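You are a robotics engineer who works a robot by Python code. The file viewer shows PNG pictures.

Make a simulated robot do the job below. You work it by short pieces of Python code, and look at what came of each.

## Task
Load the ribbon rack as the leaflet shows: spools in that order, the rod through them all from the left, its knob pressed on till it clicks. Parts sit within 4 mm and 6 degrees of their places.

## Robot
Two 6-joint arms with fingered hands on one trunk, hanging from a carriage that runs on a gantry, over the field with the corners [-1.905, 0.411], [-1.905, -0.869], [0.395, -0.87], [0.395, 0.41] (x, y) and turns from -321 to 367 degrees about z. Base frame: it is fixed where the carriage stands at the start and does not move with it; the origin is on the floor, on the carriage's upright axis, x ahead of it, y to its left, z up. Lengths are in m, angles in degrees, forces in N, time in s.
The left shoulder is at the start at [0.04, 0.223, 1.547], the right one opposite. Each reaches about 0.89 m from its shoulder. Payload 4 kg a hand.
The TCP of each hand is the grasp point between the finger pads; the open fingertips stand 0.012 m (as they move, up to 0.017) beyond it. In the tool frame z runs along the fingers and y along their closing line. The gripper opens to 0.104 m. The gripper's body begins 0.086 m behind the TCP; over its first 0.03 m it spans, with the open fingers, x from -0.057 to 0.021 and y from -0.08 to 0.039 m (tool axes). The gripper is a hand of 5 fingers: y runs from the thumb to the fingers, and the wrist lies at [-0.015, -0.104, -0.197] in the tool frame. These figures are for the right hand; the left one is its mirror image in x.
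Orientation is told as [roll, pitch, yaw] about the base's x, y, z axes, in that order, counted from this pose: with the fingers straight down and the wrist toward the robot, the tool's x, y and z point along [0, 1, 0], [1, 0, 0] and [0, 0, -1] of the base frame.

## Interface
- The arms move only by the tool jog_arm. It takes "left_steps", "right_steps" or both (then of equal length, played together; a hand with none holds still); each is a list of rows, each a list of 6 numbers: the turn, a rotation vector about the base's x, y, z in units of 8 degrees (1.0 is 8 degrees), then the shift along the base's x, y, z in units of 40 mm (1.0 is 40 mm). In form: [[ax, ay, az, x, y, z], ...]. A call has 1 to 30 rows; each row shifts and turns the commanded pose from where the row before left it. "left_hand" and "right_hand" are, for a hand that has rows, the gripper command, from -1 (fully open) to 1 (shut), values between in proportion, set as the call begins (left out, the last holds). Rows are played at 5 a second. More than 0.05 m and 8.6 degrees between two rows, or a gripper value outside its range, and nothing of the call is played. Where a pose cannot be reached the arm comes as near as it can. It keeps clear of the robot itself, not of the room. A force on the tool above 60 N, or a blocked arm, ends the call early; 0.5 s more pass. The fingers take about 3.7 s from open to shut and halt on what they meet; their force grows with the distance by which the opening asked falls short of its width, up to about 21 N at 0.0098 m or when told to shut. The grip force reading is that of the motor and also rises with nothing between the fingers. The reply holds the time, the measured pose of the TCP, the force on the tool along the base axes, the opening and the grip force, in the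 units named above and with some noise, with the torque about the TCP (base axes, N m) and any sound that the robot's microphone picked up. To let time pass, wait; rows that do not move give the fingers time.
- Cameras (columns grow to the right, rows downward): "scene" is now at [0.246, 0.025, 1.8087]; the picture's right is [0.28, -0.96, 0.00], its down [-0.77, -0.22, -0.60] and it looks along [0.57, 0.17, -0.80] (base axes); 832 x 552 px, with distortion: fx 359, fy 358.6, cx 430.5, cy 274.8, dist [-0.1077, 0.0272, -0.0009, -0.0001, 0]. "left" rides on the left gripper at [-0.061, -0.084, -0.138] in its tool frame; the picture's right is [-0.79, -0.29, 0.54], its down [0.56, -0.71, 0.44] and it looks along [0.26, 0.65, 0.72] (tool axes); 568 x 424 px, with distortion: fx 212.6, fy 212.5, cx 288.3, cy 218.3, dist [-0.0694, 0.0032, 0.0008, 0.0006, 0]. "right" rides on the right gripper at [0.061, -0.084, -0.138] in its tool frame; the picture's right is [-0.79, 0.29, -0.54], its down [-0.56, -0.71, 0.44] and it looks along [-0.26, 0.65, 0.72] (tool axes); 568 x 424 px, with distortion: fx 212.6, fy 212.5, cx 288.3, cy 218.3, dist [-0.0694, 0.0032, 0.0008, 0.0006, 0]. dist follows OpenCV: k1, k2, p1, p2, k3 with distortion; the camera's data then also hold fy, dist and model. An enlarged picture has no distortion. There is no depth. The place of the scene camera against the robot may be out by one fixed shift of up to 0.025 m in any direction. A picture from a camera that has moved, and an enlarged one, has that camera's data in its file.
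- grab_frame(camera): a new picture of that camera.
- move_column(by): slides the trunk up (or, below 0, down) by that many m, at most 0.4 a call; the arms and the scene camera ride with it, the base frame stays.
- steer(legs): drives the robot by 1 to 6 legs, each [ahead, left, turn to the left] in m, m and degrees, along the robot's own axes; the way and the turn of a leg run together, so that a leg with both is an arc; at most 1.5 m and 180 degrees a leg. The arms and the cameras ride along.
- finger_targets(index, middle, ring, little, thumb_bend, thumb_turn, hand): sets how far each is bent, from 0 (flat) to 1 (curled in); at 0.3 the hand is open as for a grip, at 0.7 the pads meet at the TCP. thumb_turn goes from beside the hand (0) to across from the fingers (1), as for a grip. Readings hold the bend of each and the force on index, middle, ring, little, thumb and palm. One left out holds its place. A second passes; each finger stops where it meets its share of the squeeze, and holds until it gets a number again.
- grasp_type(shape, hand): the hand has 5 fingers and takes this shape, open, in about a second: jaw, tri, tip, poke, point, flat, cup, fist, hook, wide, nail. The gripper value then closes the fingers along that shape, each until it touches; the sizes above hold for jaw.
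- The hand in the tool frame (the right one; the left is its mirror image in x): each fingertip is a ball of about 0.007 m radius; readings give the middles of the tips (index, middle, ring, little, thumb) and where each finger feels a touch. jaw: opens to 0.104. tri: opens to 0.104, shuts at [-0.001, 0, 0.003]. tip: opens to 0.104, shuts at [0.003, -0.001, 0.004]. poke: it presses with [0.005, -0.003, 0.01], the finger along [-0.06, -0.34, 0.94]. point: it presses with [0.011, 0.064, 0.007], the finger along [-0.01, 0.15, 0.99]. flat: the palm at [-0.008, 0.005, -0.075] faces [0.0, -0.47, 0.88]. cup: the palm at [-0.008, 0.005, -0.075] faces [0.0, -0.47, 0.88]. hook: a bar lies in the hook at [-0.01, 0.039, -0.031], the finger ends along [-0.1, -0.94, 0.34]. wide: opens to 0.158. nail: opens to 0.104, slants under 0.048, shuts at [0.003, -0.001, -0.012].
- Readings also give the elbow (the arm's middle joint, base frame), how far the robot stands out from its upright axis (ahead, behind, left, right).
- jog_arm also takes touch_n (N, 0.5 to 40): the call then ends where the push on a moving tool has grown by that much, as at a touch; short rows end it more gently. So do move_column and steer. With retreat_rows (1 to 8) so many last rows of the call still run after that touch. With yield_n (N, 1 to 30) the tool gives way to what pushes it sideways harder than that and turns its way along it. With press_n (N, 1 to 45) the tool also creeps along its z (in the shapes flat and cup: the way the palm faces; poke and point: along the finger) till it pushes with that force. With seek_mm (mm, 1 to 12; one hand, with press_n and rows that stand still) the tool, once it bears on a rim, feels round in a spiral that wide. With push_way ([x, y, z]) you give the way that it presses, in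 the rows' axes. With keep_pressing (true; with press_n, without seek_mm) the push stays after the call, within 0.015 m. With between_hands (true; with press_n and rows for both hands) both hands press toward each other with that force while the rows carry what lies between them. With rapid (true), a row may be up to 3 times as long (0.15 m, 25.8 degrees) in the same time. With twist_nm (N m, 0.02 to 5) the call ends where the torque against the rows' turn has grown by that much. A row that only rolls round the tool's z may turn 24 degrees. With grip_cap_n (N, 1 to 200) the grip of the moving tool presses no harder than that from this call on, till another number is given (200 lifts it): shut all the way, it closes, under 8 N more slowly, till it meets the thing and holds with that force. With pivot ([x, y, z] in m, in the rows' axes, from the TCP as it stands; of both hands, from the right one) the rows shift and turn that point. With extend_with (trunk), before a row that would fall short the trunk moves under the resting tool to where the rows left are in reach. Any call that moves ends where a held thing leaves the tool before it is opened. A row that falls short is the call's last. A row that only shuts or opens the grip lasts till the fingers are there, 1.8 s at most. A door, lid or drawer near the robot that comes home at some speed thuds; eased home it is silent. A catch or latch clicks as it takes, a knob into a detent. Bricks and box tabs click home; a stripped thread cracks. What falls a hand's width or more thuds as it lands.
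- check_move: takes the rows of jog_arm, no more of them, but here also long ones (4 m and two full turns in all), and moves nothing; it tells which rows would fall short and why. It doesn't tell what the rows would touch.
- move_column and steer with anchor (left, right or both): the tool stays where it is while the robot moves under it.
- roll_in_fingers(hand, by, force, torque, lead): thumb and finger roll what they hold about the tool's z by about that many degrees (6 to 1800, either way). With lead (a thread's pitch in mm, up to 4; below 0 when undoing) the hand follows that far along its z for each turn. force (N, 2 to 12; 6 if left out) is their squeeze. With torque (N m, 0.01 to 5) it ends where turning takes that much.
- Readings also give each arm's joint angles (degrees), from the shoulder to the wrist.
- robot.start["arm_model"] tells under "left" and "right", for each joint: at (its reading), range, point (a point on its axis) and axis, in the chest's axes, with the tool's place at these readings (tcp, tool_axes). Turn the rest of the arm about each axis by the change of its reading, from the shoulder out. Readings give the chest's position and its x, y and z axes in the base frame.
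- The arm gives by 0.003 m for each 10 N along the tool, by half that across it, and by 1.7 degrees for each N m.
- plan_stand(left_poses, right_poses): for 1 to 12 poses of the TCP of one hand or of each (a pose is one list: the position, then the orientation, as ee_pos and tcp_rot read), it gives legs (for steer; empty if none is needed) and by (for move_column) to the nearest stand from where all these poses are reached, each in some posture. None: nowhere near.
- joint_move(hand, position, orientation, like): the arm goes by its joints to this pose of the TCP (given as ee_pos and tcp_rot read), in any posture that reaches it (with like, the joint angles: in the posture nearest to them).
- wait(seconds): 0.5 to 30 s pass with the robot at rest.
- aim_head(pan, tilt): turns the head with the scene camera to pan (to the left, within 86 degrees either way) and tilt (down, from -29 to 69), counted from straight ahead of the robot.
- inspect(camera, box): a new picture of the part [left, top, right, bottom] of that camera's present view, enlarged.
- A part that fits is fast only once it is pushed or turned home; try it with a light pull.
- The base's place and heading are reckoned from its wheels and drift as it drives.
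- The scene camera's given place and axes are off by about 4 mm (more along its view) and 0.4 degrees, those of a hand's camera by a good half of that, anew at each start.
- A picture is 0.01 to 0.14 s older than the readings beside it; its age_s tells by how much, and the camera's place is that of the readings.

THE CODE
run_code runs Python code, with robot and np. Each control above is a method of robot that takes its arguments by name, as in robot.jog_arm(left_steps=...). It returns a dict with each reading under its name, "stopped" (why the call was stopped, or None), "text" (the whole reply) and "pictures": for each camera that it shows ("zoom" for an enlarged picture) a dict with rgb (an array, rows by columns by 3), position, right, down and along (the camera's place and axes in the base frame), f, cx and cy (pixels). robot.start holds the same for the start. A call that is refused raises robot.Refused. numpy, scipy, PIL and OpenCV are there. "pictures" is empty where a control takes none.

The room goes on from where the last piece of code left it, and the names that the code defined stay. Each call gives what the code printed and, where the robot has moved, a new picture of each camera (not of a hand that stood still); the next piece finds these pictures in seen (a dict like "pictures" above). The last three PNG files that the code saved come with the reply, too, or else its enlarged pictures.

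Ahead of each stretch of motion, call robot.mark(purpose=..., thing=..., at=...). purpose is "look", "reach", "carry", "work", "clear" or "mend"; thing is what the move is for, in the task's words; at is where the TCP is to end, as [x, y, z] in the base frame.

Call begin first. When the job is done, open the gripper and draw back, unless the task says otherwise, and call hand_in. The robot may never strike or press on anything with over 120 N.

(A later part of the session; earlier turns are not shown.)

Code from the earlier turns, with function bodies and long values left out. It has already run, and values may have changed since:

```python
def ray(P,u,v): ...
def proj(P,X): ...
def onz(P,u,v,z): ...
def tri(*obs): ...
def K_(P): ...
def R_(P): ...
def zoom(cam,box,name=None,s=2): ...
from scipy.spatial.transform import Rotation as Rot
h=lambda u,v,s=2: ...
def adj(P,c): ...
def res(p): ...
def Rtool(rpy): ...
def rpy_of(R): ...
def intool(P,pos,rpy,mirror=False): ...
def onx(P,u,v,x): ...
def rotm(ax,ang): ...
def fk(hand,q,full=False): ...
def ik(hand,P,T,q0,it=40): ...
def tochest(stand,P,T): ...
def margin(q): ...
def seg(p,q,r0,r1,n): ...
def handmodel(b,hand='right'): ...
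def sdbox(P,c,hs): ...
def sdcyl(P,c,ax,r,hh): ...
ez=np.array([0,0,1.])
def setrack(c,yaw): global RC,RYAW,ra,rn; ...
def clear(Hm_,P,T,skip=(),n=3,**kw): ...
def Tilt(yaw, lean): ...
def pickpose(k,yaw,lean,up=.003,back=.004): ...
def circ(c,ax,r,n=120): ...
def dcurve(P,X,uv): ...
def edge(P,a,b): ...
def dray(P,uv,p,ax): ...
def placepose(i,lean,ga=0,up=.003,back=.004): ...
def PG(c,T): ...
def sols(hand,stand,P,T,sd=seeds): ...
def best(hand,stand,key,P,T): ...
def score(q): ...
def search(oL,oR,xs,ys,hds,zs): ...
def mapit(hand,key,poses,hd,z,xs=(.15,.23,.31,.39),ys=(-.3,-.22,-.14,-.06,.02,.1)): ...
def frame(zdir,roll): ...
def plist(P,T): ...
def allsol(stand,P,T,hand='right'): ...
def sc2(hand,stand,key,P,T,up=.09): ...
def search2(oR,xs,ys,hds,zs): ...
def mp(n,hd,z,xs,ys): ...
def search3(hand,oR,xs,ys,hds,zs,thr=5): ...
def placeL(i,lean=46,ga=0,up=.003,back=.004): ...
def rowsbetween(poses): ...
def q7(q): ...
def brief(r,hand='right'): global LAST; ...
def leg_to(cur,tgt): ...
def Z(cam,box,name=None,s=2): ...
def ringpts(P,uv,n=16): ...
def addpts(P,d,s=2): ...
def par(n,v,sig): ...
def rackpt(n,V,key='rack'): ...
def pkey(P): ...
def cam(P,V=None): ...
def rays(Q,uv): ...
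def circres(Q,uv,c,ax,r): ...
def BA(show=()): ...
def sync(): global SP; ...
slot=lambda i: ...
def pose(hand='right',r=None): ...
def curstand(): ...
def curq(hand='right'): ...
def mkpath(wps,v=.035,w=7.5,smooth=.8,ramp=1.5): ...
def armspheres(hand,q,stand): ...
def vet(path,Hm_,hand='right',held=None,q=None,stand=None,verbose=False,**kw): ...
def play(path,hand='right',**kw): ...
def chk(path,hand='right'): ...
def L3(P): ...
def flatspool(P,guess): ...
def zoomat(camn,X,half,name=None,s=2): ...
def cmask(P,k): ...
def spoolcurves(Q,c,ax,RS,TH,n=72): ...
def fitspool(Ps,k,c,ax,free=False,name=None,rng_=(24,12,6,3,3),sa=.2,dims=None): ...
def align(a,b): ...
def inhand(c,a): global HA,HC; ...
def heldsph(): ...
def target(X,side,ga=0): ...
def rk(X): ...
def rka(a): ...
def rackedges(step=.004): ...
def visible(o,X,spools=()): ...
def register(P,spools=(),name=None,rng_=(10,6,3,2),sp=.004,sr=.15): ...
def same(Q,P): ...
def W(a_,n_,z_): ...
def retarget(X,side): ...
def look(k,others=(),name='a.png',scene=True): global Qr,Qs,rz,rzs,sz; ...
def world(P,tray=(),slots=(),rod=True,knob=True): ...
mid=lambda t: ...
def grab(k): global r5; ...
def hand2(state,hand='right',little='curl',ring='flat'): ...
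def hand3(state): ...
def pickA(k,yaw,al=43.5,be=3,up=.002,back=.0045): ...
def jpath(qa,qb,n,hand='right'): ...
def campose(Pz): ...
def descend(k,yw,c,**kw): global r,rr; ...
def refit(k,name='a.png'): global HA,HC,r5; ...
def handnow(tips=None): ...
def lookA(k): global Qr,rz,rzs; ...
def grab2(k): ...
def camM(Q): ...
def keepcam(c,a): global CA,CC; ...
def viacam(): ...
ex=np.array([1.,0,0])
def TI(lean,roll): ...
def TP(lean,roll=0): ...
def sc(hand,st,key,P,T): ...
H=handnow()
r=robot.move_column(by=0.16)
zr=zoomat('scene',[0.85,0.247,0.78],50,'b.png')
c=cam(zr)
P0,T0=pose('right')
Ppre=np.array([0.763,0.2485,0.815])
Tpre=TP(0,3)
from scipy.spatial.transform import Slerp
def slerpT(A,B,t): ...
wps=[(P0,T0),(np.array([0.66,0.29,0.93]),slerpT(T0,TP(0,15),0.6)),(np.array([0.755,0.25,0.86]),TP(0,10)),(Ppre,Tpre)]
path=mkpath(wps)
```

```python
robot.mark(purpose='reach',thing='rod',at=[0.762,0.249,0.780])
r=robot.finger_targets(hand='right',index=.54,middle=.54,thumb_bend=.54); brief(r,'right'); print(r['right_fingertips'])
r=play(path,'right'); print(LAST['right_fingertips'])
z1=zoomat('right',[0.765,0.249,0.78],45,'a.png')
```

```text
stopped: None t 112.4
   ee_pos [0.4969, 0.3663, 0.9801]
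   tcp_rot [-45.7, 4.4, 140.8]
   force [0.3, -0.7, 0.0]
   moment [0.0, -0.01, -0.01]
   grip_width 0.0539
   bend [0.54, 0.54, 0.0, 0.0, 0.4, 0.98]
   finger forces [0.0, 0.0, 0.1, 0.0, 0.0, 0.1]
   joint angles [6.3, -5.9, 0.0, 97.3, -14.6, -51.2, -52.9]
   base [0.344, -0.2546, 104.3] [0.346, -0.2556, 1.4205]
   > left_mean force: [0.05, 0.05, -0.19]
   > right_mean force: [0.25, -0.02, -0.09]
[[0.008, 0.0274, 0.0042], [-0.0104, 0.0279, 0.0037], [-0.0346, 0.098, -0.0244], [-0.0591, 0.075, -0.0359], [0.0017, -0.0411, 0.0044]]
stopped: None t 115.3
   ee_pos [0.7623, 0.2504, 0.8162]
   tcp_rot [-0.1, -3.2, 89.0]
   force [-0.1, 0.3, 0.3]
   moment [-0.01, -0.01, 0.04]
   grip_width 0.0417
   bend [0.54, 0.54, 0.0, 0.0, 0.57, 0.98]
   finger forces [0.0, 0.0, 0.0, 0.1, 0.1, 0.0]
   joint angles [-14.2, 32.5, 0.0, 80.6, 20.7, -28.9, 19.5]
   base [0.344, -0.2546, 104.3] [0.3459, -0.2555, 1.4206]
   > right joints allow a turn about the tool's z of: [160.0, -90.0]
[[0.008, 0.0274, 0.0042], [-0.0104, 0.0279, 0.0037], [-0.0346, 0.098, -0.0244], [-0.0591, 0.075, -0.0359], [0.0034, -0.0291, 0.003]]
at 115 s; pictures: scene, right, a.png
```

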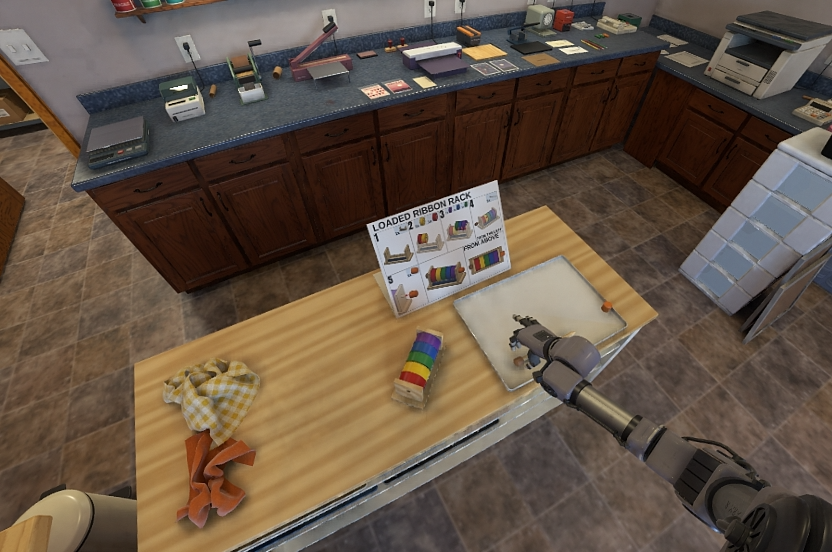

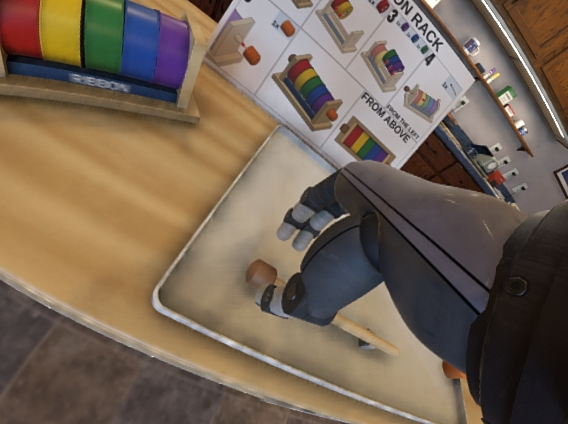

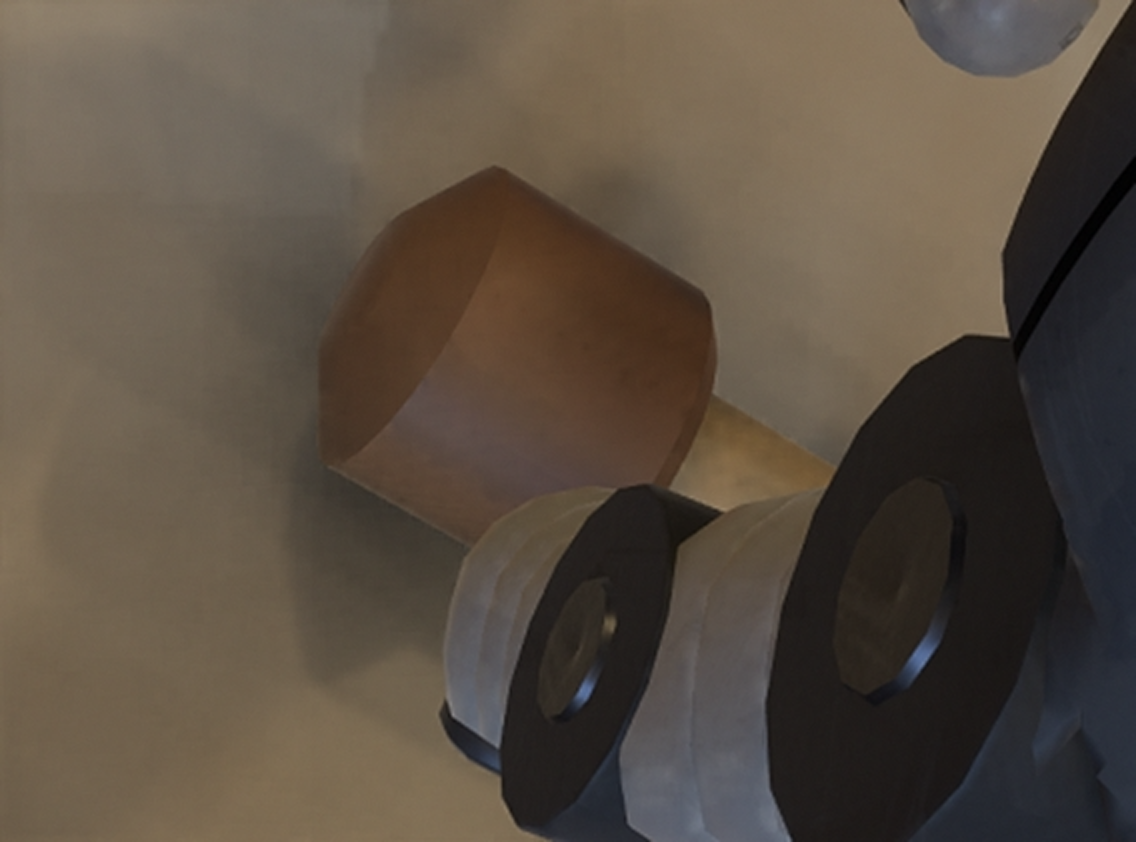

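```python
from scipy.optimize import least_squares
def ring(C,ax,R,n=240):
    ax=np.array(ax,float); ax/=np.linalg.norm(ax); u=np.cross(ax,[0.1,0.2,1]); u/=np.linalg.norm(u); v=np.cross(ax,u)
    t=np.linspace(0,2*np.pi,n); return C+R*(np.cos(t)[:,None]*u+np.sin(t)[:,None]*v)
def dcurve(uv,pts):
    out=[]
    A=uv[:-1];B=uv[1:];d=B-A
    for p in pts:
        t=np.clip(((p-A)*d).sum(1)/((d*d).sum(1)+1e-12),0,1); e=np.linalg.norm(A+t[:,None]*d-p,axis=1); out.append(e.min())
    return np.array(out)
H2=lambda L:np.array([h(u,v,2) for u,v in L])
c1=cam(z1)
A_=H2([(497,167),(503,200),(495,250),(470,315),(430,375),(385,430),(350,460),(330,467)])
B_=H2([(707,295),(712,320),(710,360),(697,405),(678,450),(657,483)])
axr=rotm(ez,-0.9)@ex
for zfix in (0.778,0.780,0.782):
    def f(x):
        C=np.array([x[0],x[1],zfix])
        return np.r_[dcurve(proj(c1,ring(C,axr,x[2])),A_),dcurve(proj(c1,ring(C+axr*x[3],axr,x[2])),B_)]
    s=least_squares(f,[0.753,0.249,0.012,0.019],x_scale=1e-3); print(zfix,s.x,np.round(s.fun,1))
z2=zoomat('right',[0.94,0.246,0.78],40,'a.png')
z3=zoomat('scene',[0.765,0.249,0.79],22,'b.png')
```

```text
0.778 [0.7516 0.251  0.012  0.0184] [0.8 2.9 0.  2.4 0.9 0.1 0.3 0.3 0.8 1.2 0.2 0.3 0.9 0.2]
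0.78 [0.751  0.2499 0.0119 0.0182] [0.8 2.9 0.  2.4 0.9 0.1 0.3 0.3 0.8 1.2 0.2 0.3 0.9 0.2]
0.782 [0.7503 0.2489 0.0118 0.018 ] [0.8 2.9 0.  2.4 0.9 0.1 0.3 0.3 0.8 1.2 0.2 0.3 0.9 0.2]
at 115 s; pictures: a.png, b.png
```

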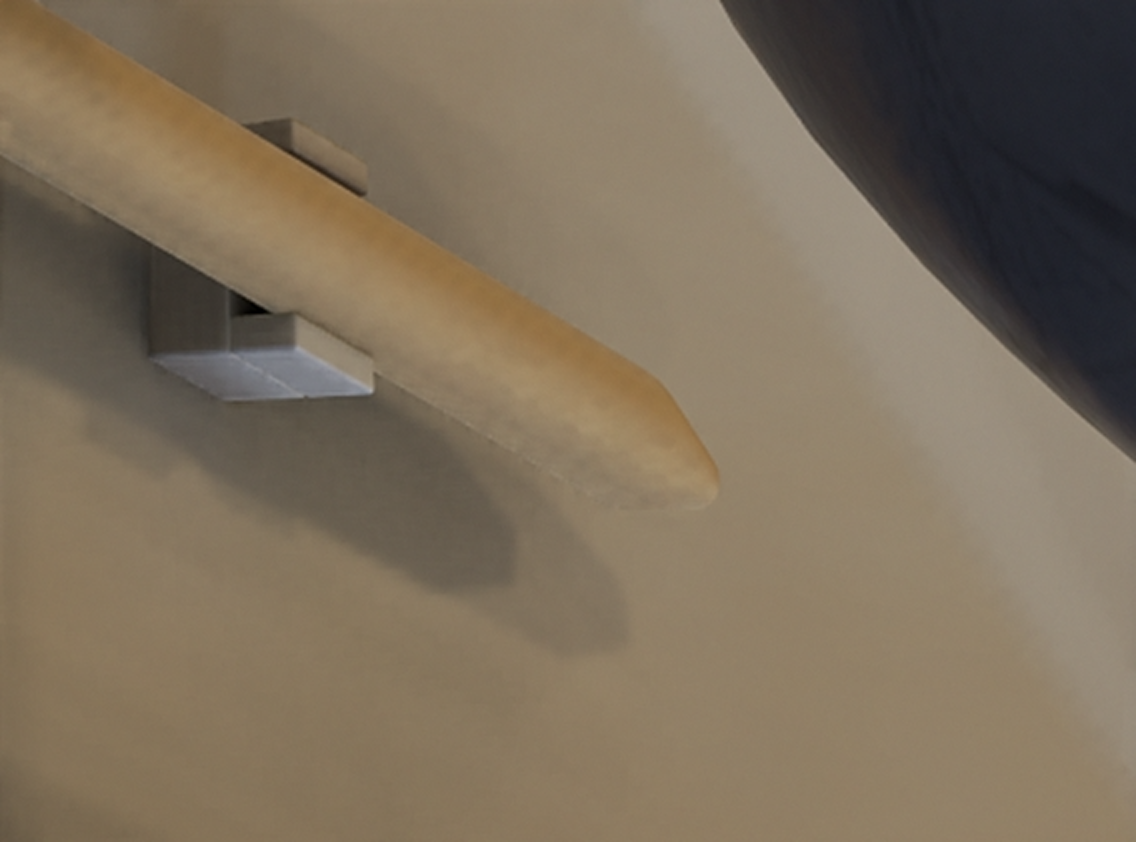

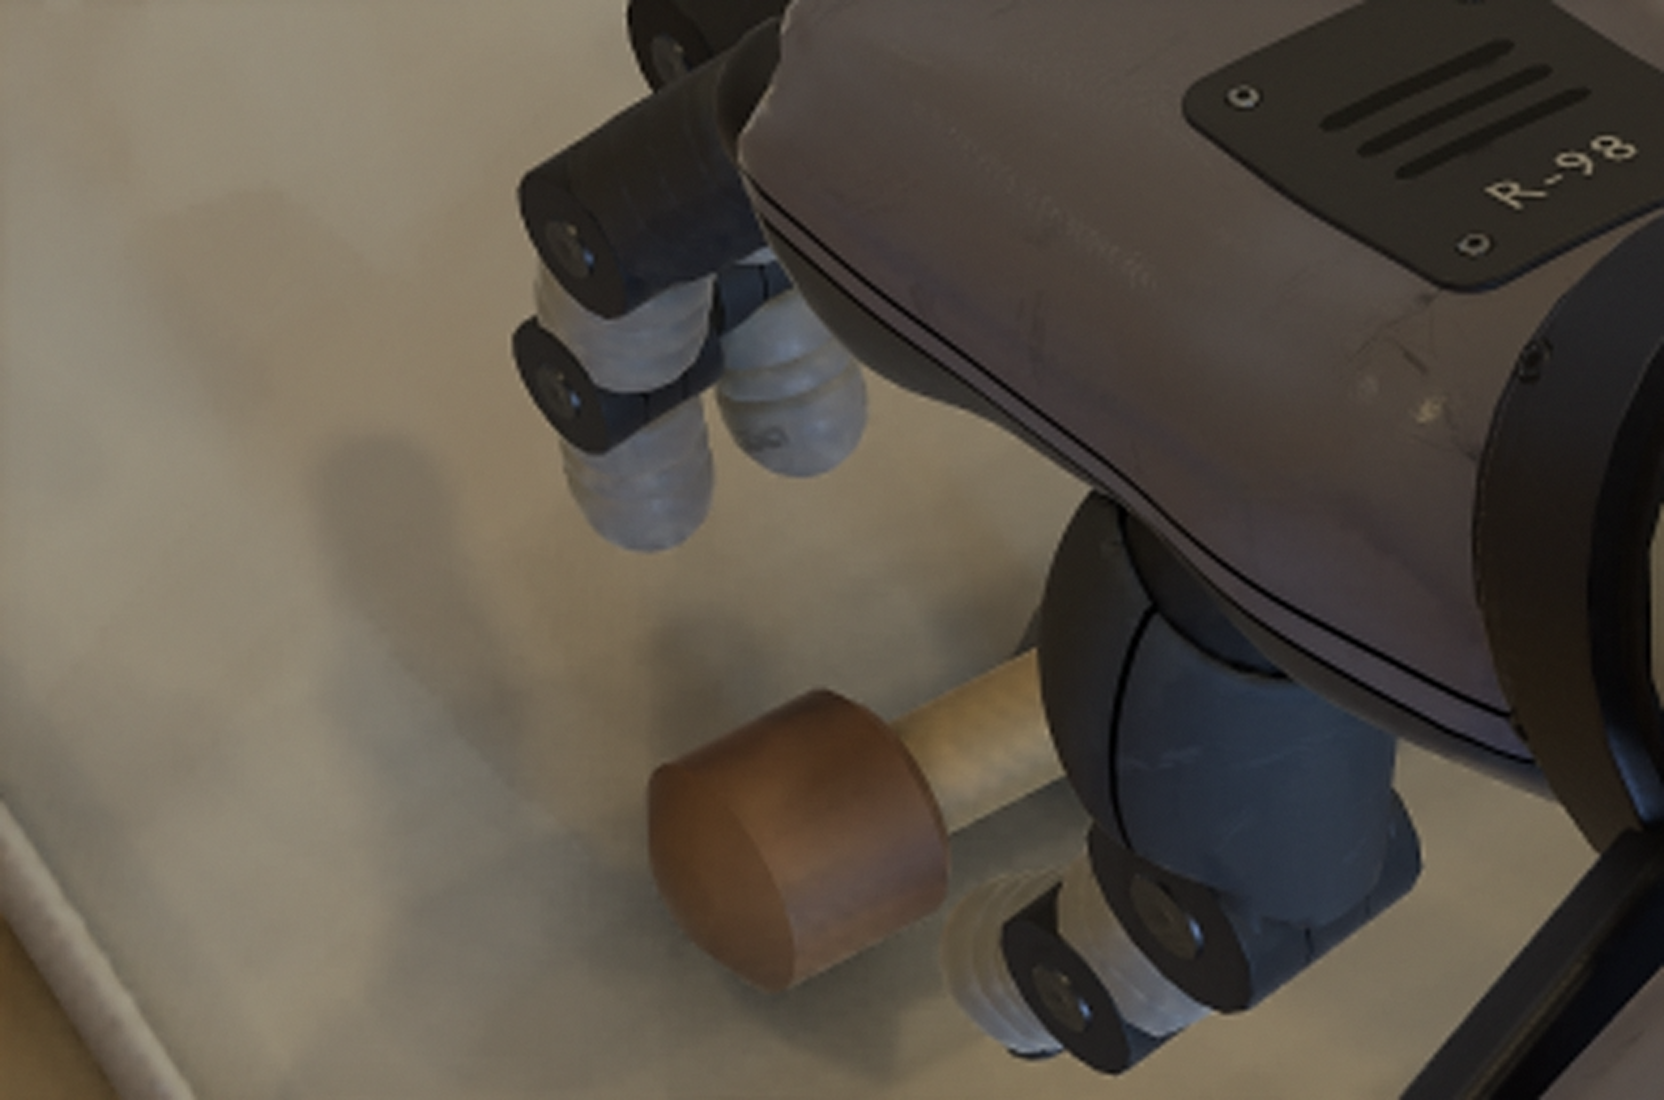

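```python
from PIL import Image, ImageDraw
def draw(z,c,curves,name,s=2,pts=()):
    im=Image.fromarray(z['rgb']).resize((z['rgb'].shape[1]*s,z['rgb'].shape[0]*s),Image.LANCZOS); d=ImageDraw.Draw(im)
    for X in curves:
        uv=(proj(c,X)+0.5)*s-0.5; d.line([tuple(p) for p in uv],fill=(0,255,0),width=1)
    for X in pts:
        u,v=((proj(c,X)+0.5)*s-0.5)[0]; d.ellipse([u-2,v-2,u+2,v+2],fill=(255,0,0))
    im.save(name)
def ball(c,X,R): return ring(np.array(X),np.array(X)-np.array(c['position']),R)
P0,T0=pose('right'); tips=P0+np.array(LAST['right_fingertips'])@T0.T
z4=zoomat('right',(tips[0]+np.array([0.76,0.25,0.78]))/2,55,'a.png')
for z,nm in ((z4,'a.png'),(z3,'b.png')):
    c=cam(z); C=np.array([0.7513,0.2505,0.779])
    draw(z,c,[ball(c,t,0.007) for t in tips[[0,1,4]]]+[ring(C,axr,0.012),ring(C+axr*0.0183,axr,0.012)],nm)
print(P0, campose(z4)[0] if callable(campose) else '')
```

```text
[0.7623 0.2504 0.8162] [0.7615 0.2514 0.8156]
at 115 s; pictures: a.png, b.png
```

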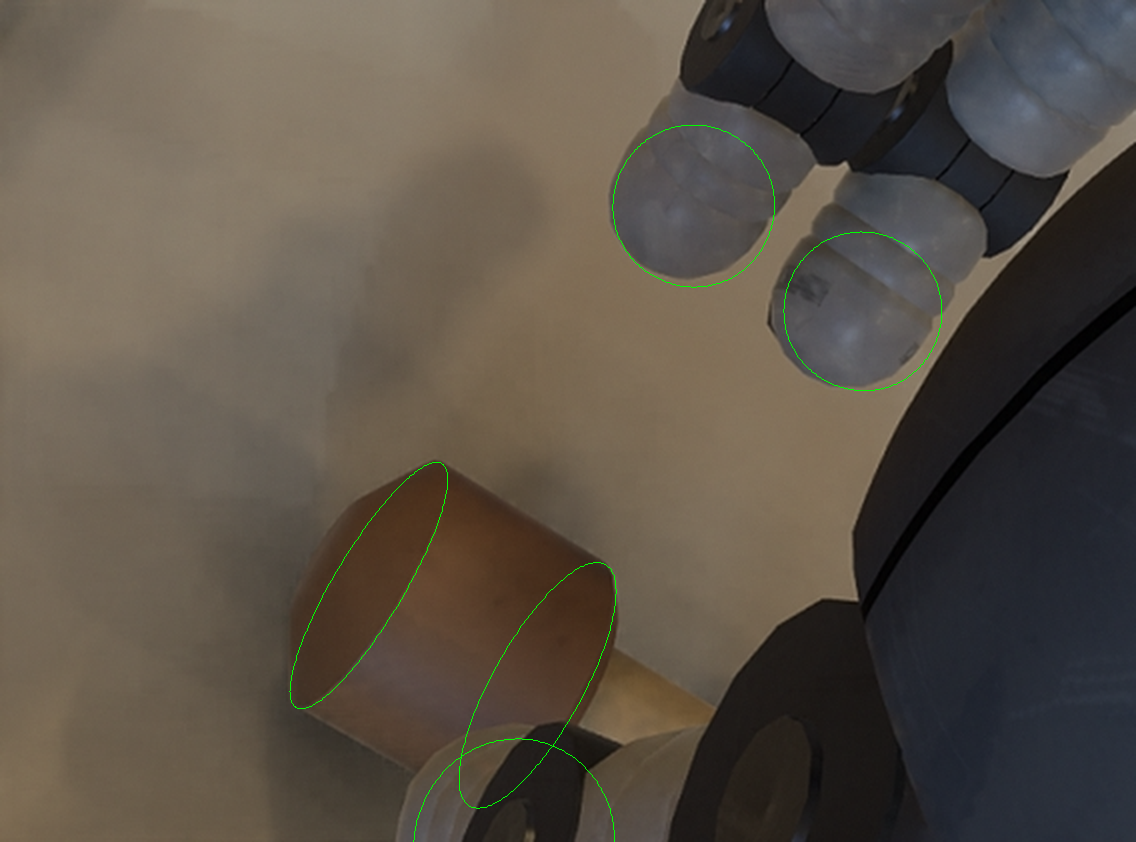

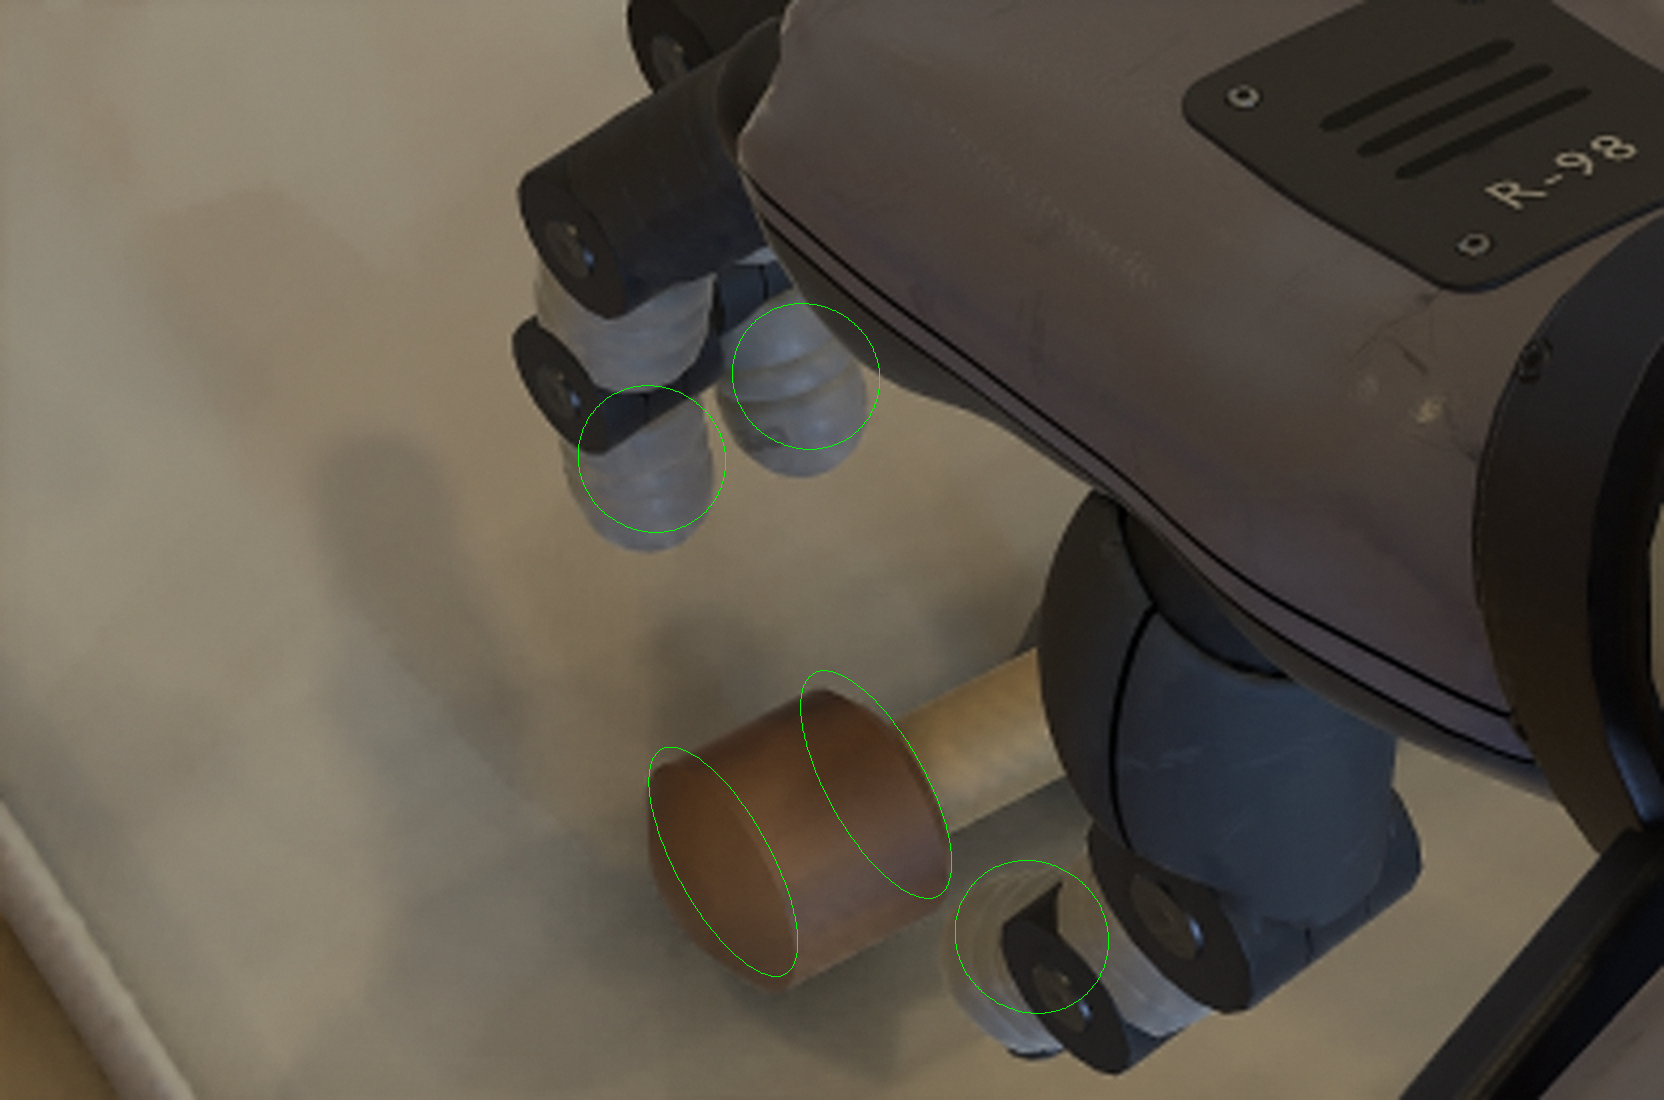

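```python
def rowsd(d,fr): return [[0,0,0]+list(np.array(d)*f/0.04) for f in fr]
d=np.array([-0.0025,0.002,-0.0356])
rows=[[0,0,0]+list(np.array([d[0]*fx,d[1]*fx,d[2]*fz])/0.04) for fx,fz in ((.5,.25),(.4,.3),(.1,.28),(0,.17))]
r=robot.jog_arm(right_steps=rows,touch_n=4); brief(r,'right')
P0,T0=pose('right')
z1=zoomat('right',[0.761,0.252,0.781],45,'a.png'); print(campose(z1))
z3=zoomat('scene',[0.765,0.249,0.785],22,'b.png')
```

```text
stopped: None t 117.1
   ee_pos [0.7637, 0.2504, 0.7801]
   tcp_rot [-0.2, -3.2, 89.0]
   force [-0.2, 0.0, 0.5]
   moment [0.02, 0.03, -0.01]
   grip_width 0.0417
   bend [0.54, 0.54, 0.0, 0.0, 0.57, 0.98]
   finger forces [0.0, 0.0, 0.0, 0.0, 0.0, 0.0]
   joint angles [-10.2, 29.1, 0.0, 71.8, 22.9, -24.4, 12.7]
   base [0.344, -0.2546, 104.3] [0.346, -0.2556, 1.4205]
   > right joints allow a turn about the tool's z of: [130.0, -70.0]
(array([0.7627, 0.2494, 0.7796]), array([[-0.9998,  0.0174,  0.0045],
       [ 0.0176,  0.9983,  0.0558],
       [-0.0035,  0.0558, -0.9984]]))
at 117 s; pictures: scene, right, a.png, b.png
```

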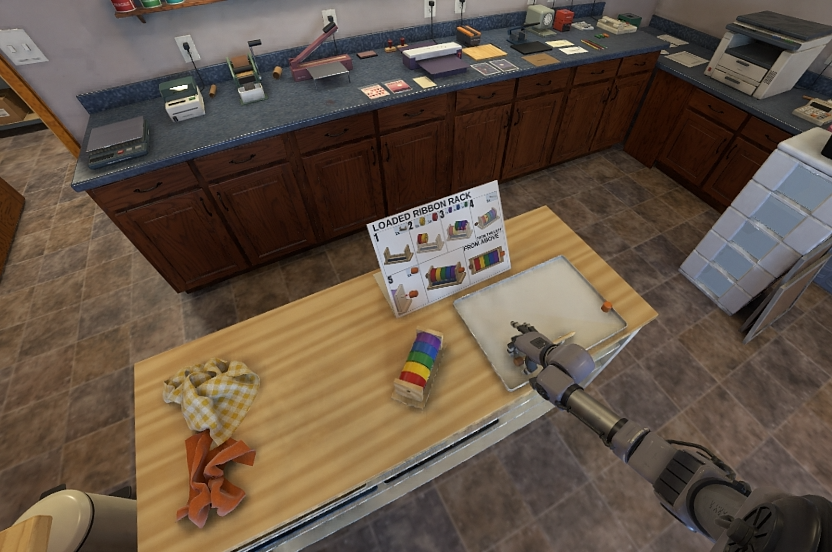

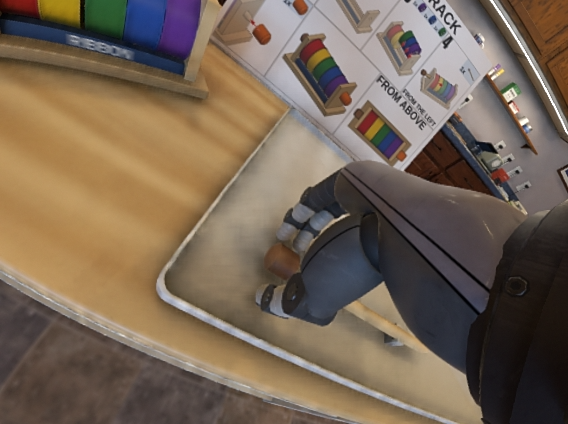

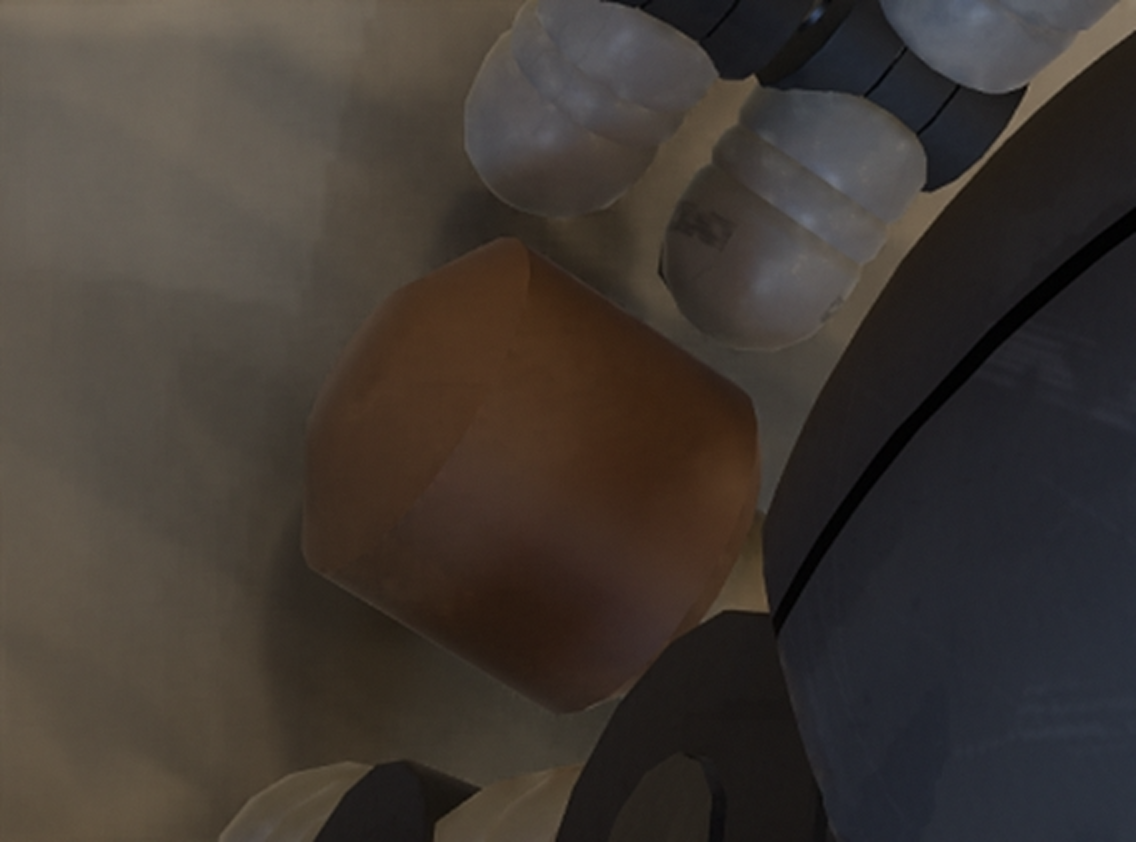

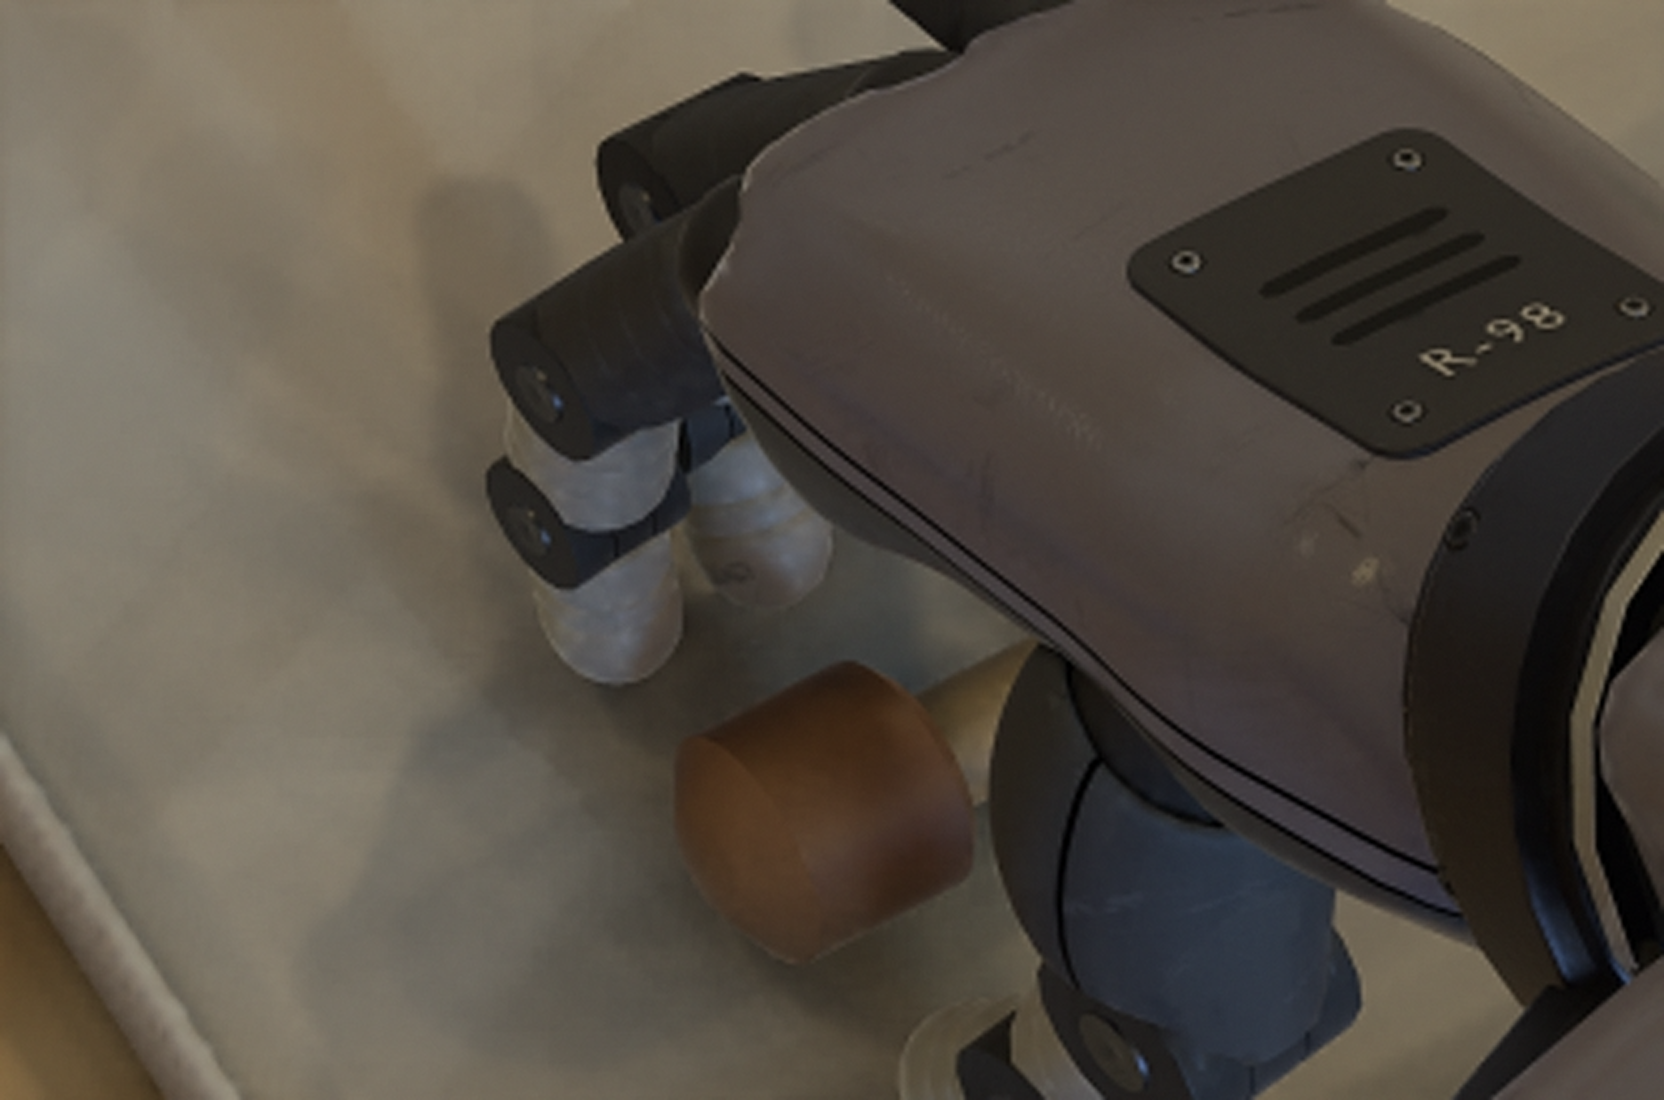

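```python
c1=cam(z1); Pc,Tc=campose(z1)
A_=H2([(520,240),(528,262),(525,300),(508,355),(480,410),(440,472),(400,520),(360,555),(322,570)])
B_=H2([(752,400),(757,435),(752,480),(735,530),(705,585),(668,640),(565,712)])
for R in (0.0118,0.012,0.0122):
    def f(x):
        C=x[:3]
        return np.r_[dcurve(proj(c1,ring(C,axr,R)),A_),dcurve(proj(c1,ring(C+axr*x[3],axr,R)),B_)]
    s=least_squares(f,[0.753,0.249,0.78,0.019],x_scale=1e-3); C=s.x[:3]+axr*s.x[3]/2
    print(R,s.x,np.round(s.fun,1),'tool',np.round((C-Pc)@Tc*1000,1))
# fingertip centres in the picture -> tool frame (at z of readings)
for (u,v),t in zip([(562,122),(762,255)],LAST['right_fingertips']):
    X=onz(c1,*h(u,v,2),(Pc+Tc@np.array(t))[2]); print(np.round((X-Pc)@Tc*1000,1),t)
```

```text
0.0118 [0.7509 0.2485 0.7796 0.018 ] [0.5 0.9 0.5 0.5 0.3 0.3 0.1 0.2 0.3 0.2 0.6 0.3 0.5 0.4 0.2 0.4] tool [ 2.7 -1.1 -0. ]
0.012 [0.7518 0.25   0.7773 0.0183] [0.5 0.9 0.5 0.5 0.3 0.3 0.1 0.2 0.3 0.2 0.6 0.3 0.5 0.4 0.2 0.4] tool [1.7 0.3 2.3]
0.0122 [0.7527 0.2515 0.7751 0.0186] [0.5 0.9 0.5 0.5 0.3 0.3 0.1 0.2 0.3 0.2 0.6 0.3 0.5 0.4 0.2 0.4] tool [0.7 1.7 4.7]
[ 7.9 26.9  4.2] [0.008, 0.0274, 0.0042]
[-10.   26.7   3.6] [-0.0104, 0.0279, 0.0037]
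at 117 s; pictures: none, as the robot has not moved
```

```python
r=robot.jog_arm(right_steps=rowsd([-0.0035,0.003,0],[1.0])); brief(r,'right')
z1=zoomat('right',[0.761,0.252,0.781],45,'a.png'); print(campose(z1))
z3=zoomat('scene',[0.765,0.249,0.785],22,'b.png')
```

```text
stopped: None t 117.7
   ee_pos [0.7597, 0.2539, 0.7786]
   tcp_rot [-0.2, -3.2, 89.0]
   force [-0.4, 0.0, -0.8]
   moment [-0.01, -0.02, -0.01]
   grip_width 0.0417
   bend [0.54, 0.54, 0.0, 0.0, 0.57, 0.98]
   finger forces [0.0, 0.1, 0.0, 0.0, 0.1, 0.0]
   joint angles [-9.4, 28.6, 0.0, 71.2, 22.6, -24.6, 12.3]
   base [0.344, -0.2546, 104.3] [0.3458, -0.2555, 1.4205]
   > right joints allow a turn about the tool's z of: [130.0, -70.0]
(array([0.76  , 0.2536, 0.7787]), array([[-0.9998,  0.0174,  0.0045],
       [ 0.0176,  0.9983,  0.0558],
       [-0.0035,  0.0558, -0.9984]]))
at 118 s; pictures: scene, right, a.png, b.png
```

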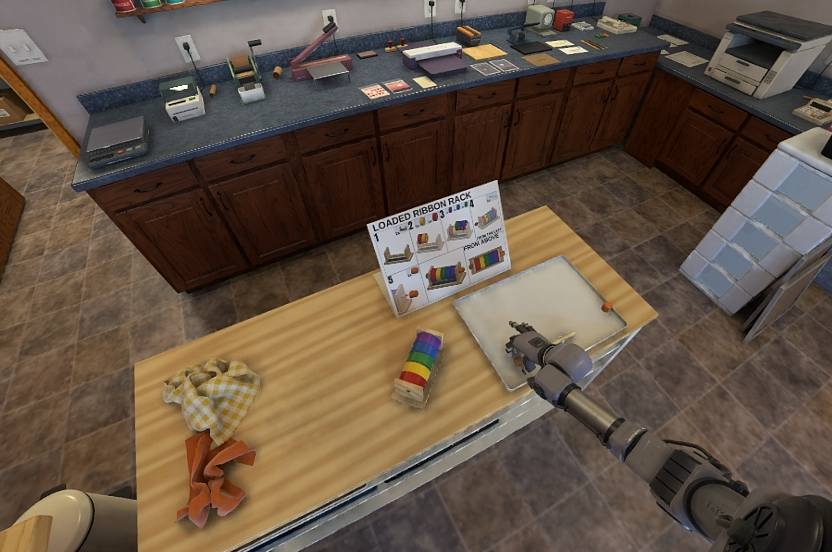

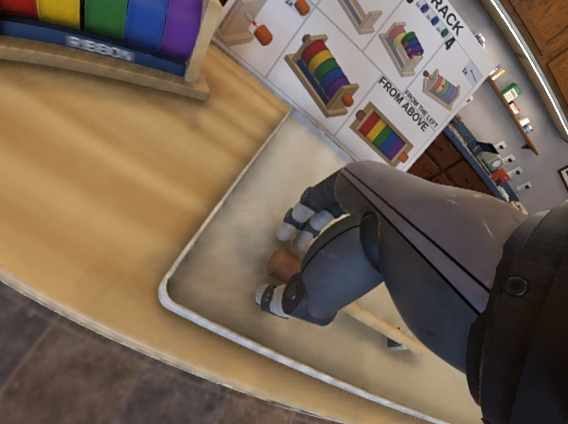

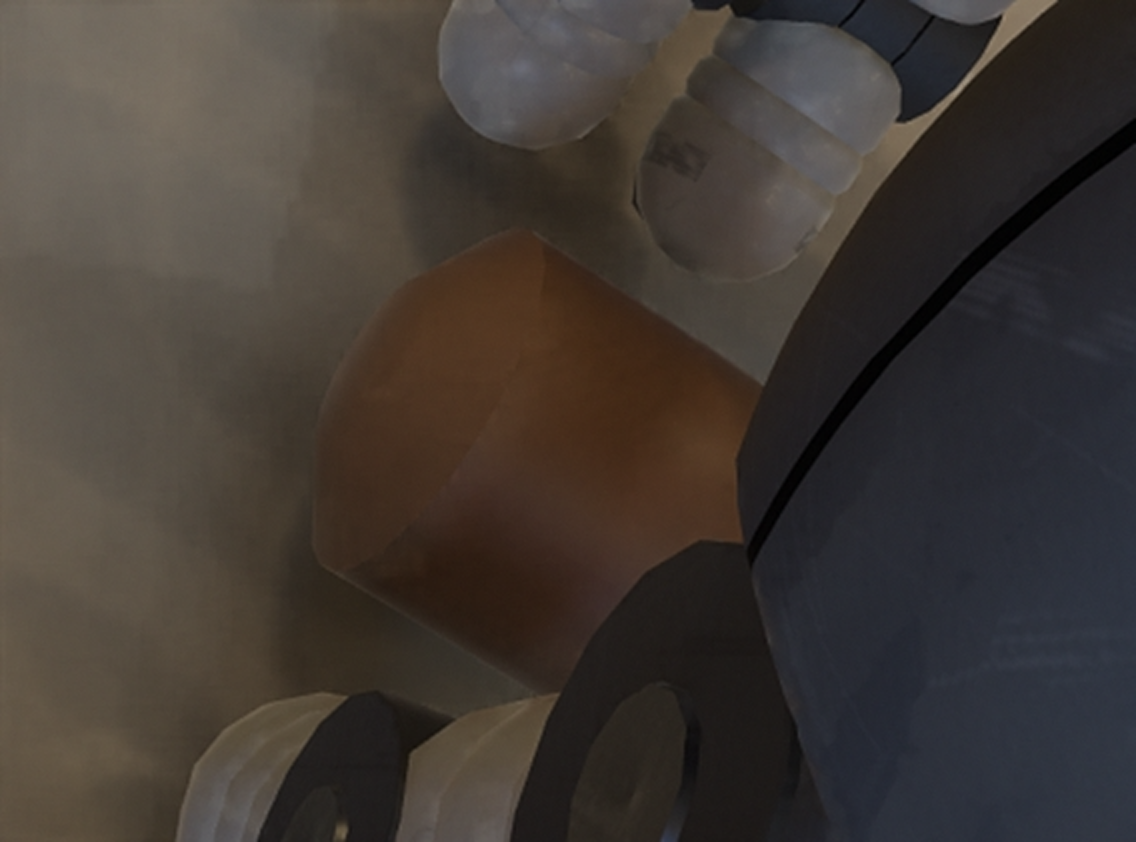

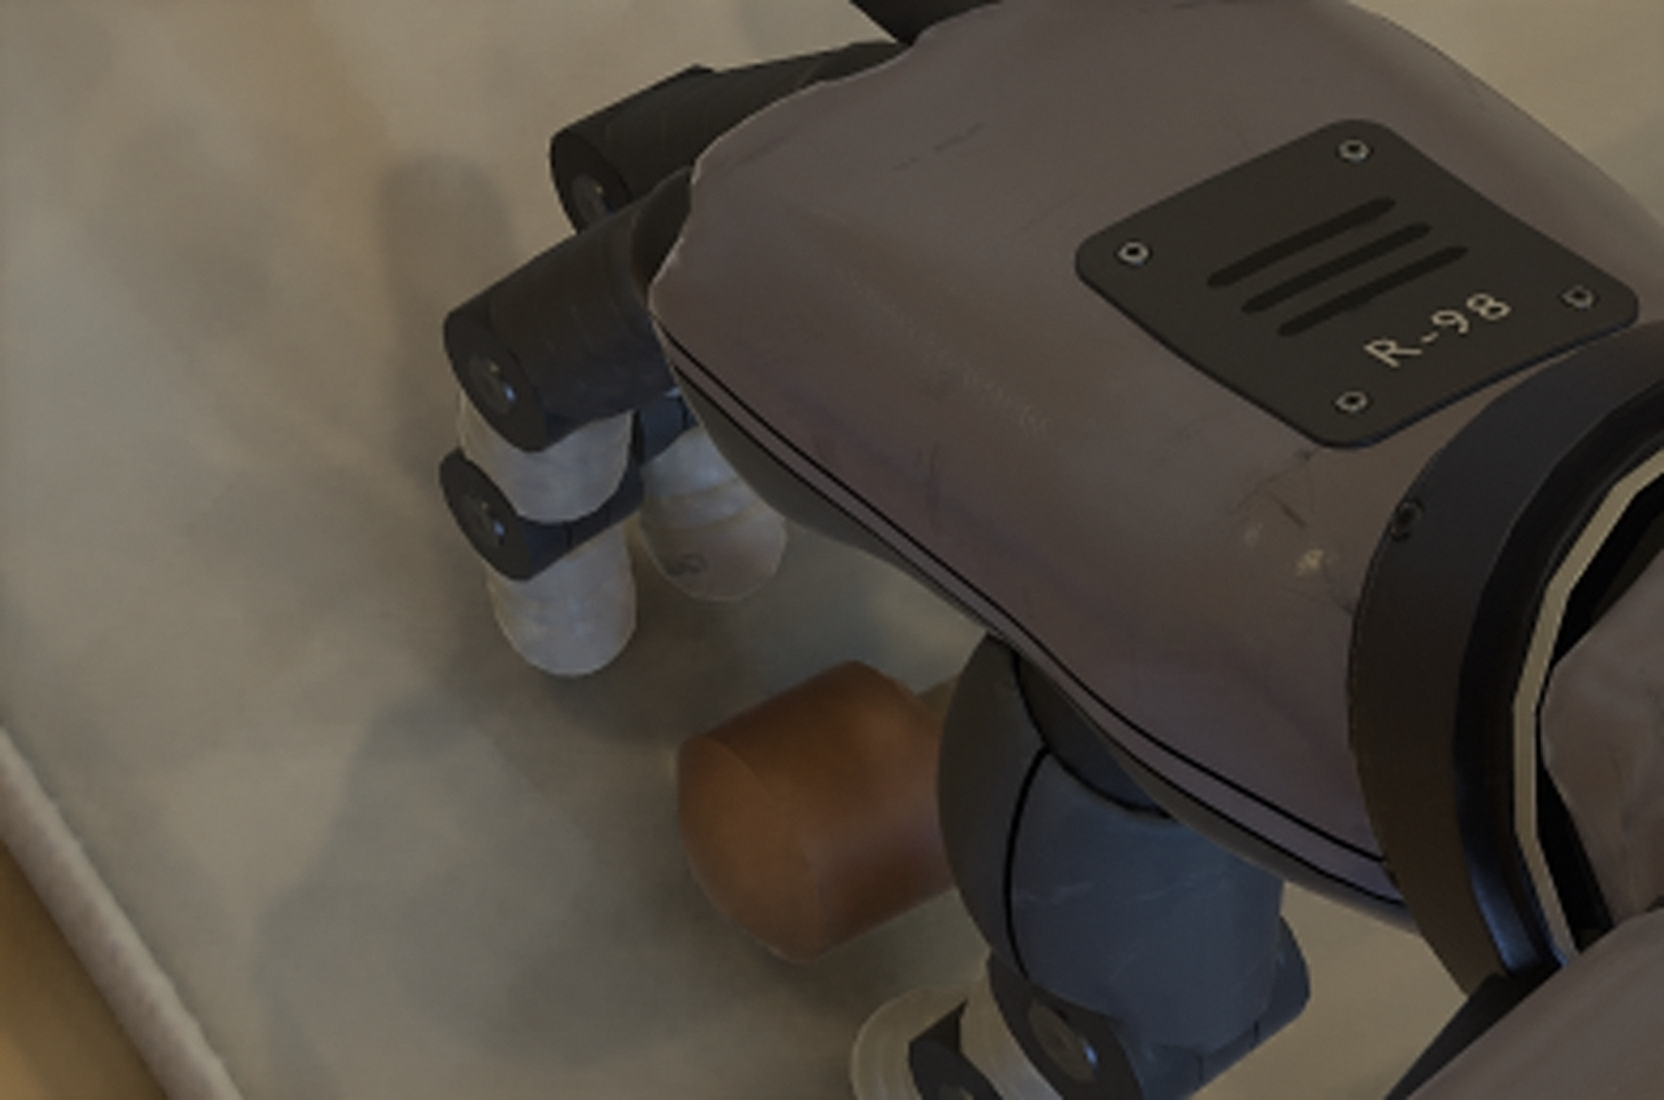

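```python
r=robot.finger_targets(hand='right',index=.678,middle=.668,thumb_bend=.626,thumb_turn=1.0); brief(r,'right'); print(r['right_fingertips'],r['right_touch'],r['right_gripper_force'])
r=robot.wait(seconds=0.5); brief(r,'right'); print(r['right_fingertips'],r['right_touch'],r['right_gripper_force'])
z1=zoomat('right',[0.761,0.252,0.781],45,'a.png')
z3=zoomat('scene',[0.765,0.249,0.785],22,'b.png')
z2=zoomat('right',[0.92,0.246,0.78],50,'c.png')
```

```text
stopped: None t 119.0
   ee_pos [0.7598, 0.2534, 0.7805]
   tcp_rot [-0.2, -3.2, 89.0]
   force [-0.1, 1.3, -0.6]
   moment [0.02, -0.04, -0.01]
   grip_width 0.0186
   bend [0.67, 0.66, 0.0, 0.0, 0.49, 1.0]
   finger forces [3.7, 1.2, 0.0, 0.0, 4.1, 0.0]
   joint angles [-9.3, 28.6, 0.0, 71.2, 22.6, -24.6, 12.3]
   base [0.344, -0.2545, 104.3] [0.346, -0.2555, 1.4205]
   > left_mean force: [0.07, 0.05, 0.21]
   > right_mean force: [0.15, 0.36, 0.05]
   > right_touch: [[0.006, 0.0057, 0.0019], [-0.01, 0.006, 0.0027], -, -, [-0.0015, -0.0164, 0.0012]]
[[0.006, 0.0112, 0.0038], [-0.0105, 0.012, 0.0045], [-0.0346, 0.098, -0.0244], [-0.0591, 0.075, -0.0359], [-0.0014, -0.0224, 0.0034]] [[0.006, 0.0057, 0.0019], [-0.01, 0.006, 0.0027], None, None, [-0.0015, -0.0164, 0.0012]] 4.9
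stopped: None t 119.5
   ee_pos [0.7598, 0.253, 0.7803]
   tcp_rot [-0.2, -3.2, 89.0]
   force [-0.2, 0.9, -0.9]
   moment [0.02, -0.01, -0.03]
   grip_width 0.0182
   bend [0.67, 0.66, 0.0, 0.0, 0.51, 1.0]
   finger forces [3.7, 1.3, 0.0, 0.1, 4.3, 0.0]
   joint angles [-9.4, 28.6, 0.0, 71.2, 22.7, -24.6, 12.3]
   base [0.344, -0.2546, 104.3] [0.346, -0.2555, 1.4205]
   > left_mean force: [0.31, -0.43, 0.19]
   > right_mean force: [0.29, 0.9, -0.02]
   > right_touch: [[0.0061, 0.0057, 0.0012], [-0.0103, 0.0071, 0.0025], -, -, [0.0007, -0.0159, 0.0016]]
[[0.006, 0.0112, 0.0038], [-0.0105, 0.012, 0.0045], [-0.0346, 0.098, -0.0244], [-0.0591, 0.075, -0.0359], [0.0004, -0.022, 0.0032]] [[0.0061, 0.0057, 0.0012], [-0.0103, 0.0071, 0.0025], None, None, [0.0007, -0.0159, 0.0016]] 4.4
at 120 s; pictures: scene, right, a.png, b.png, c.png
```

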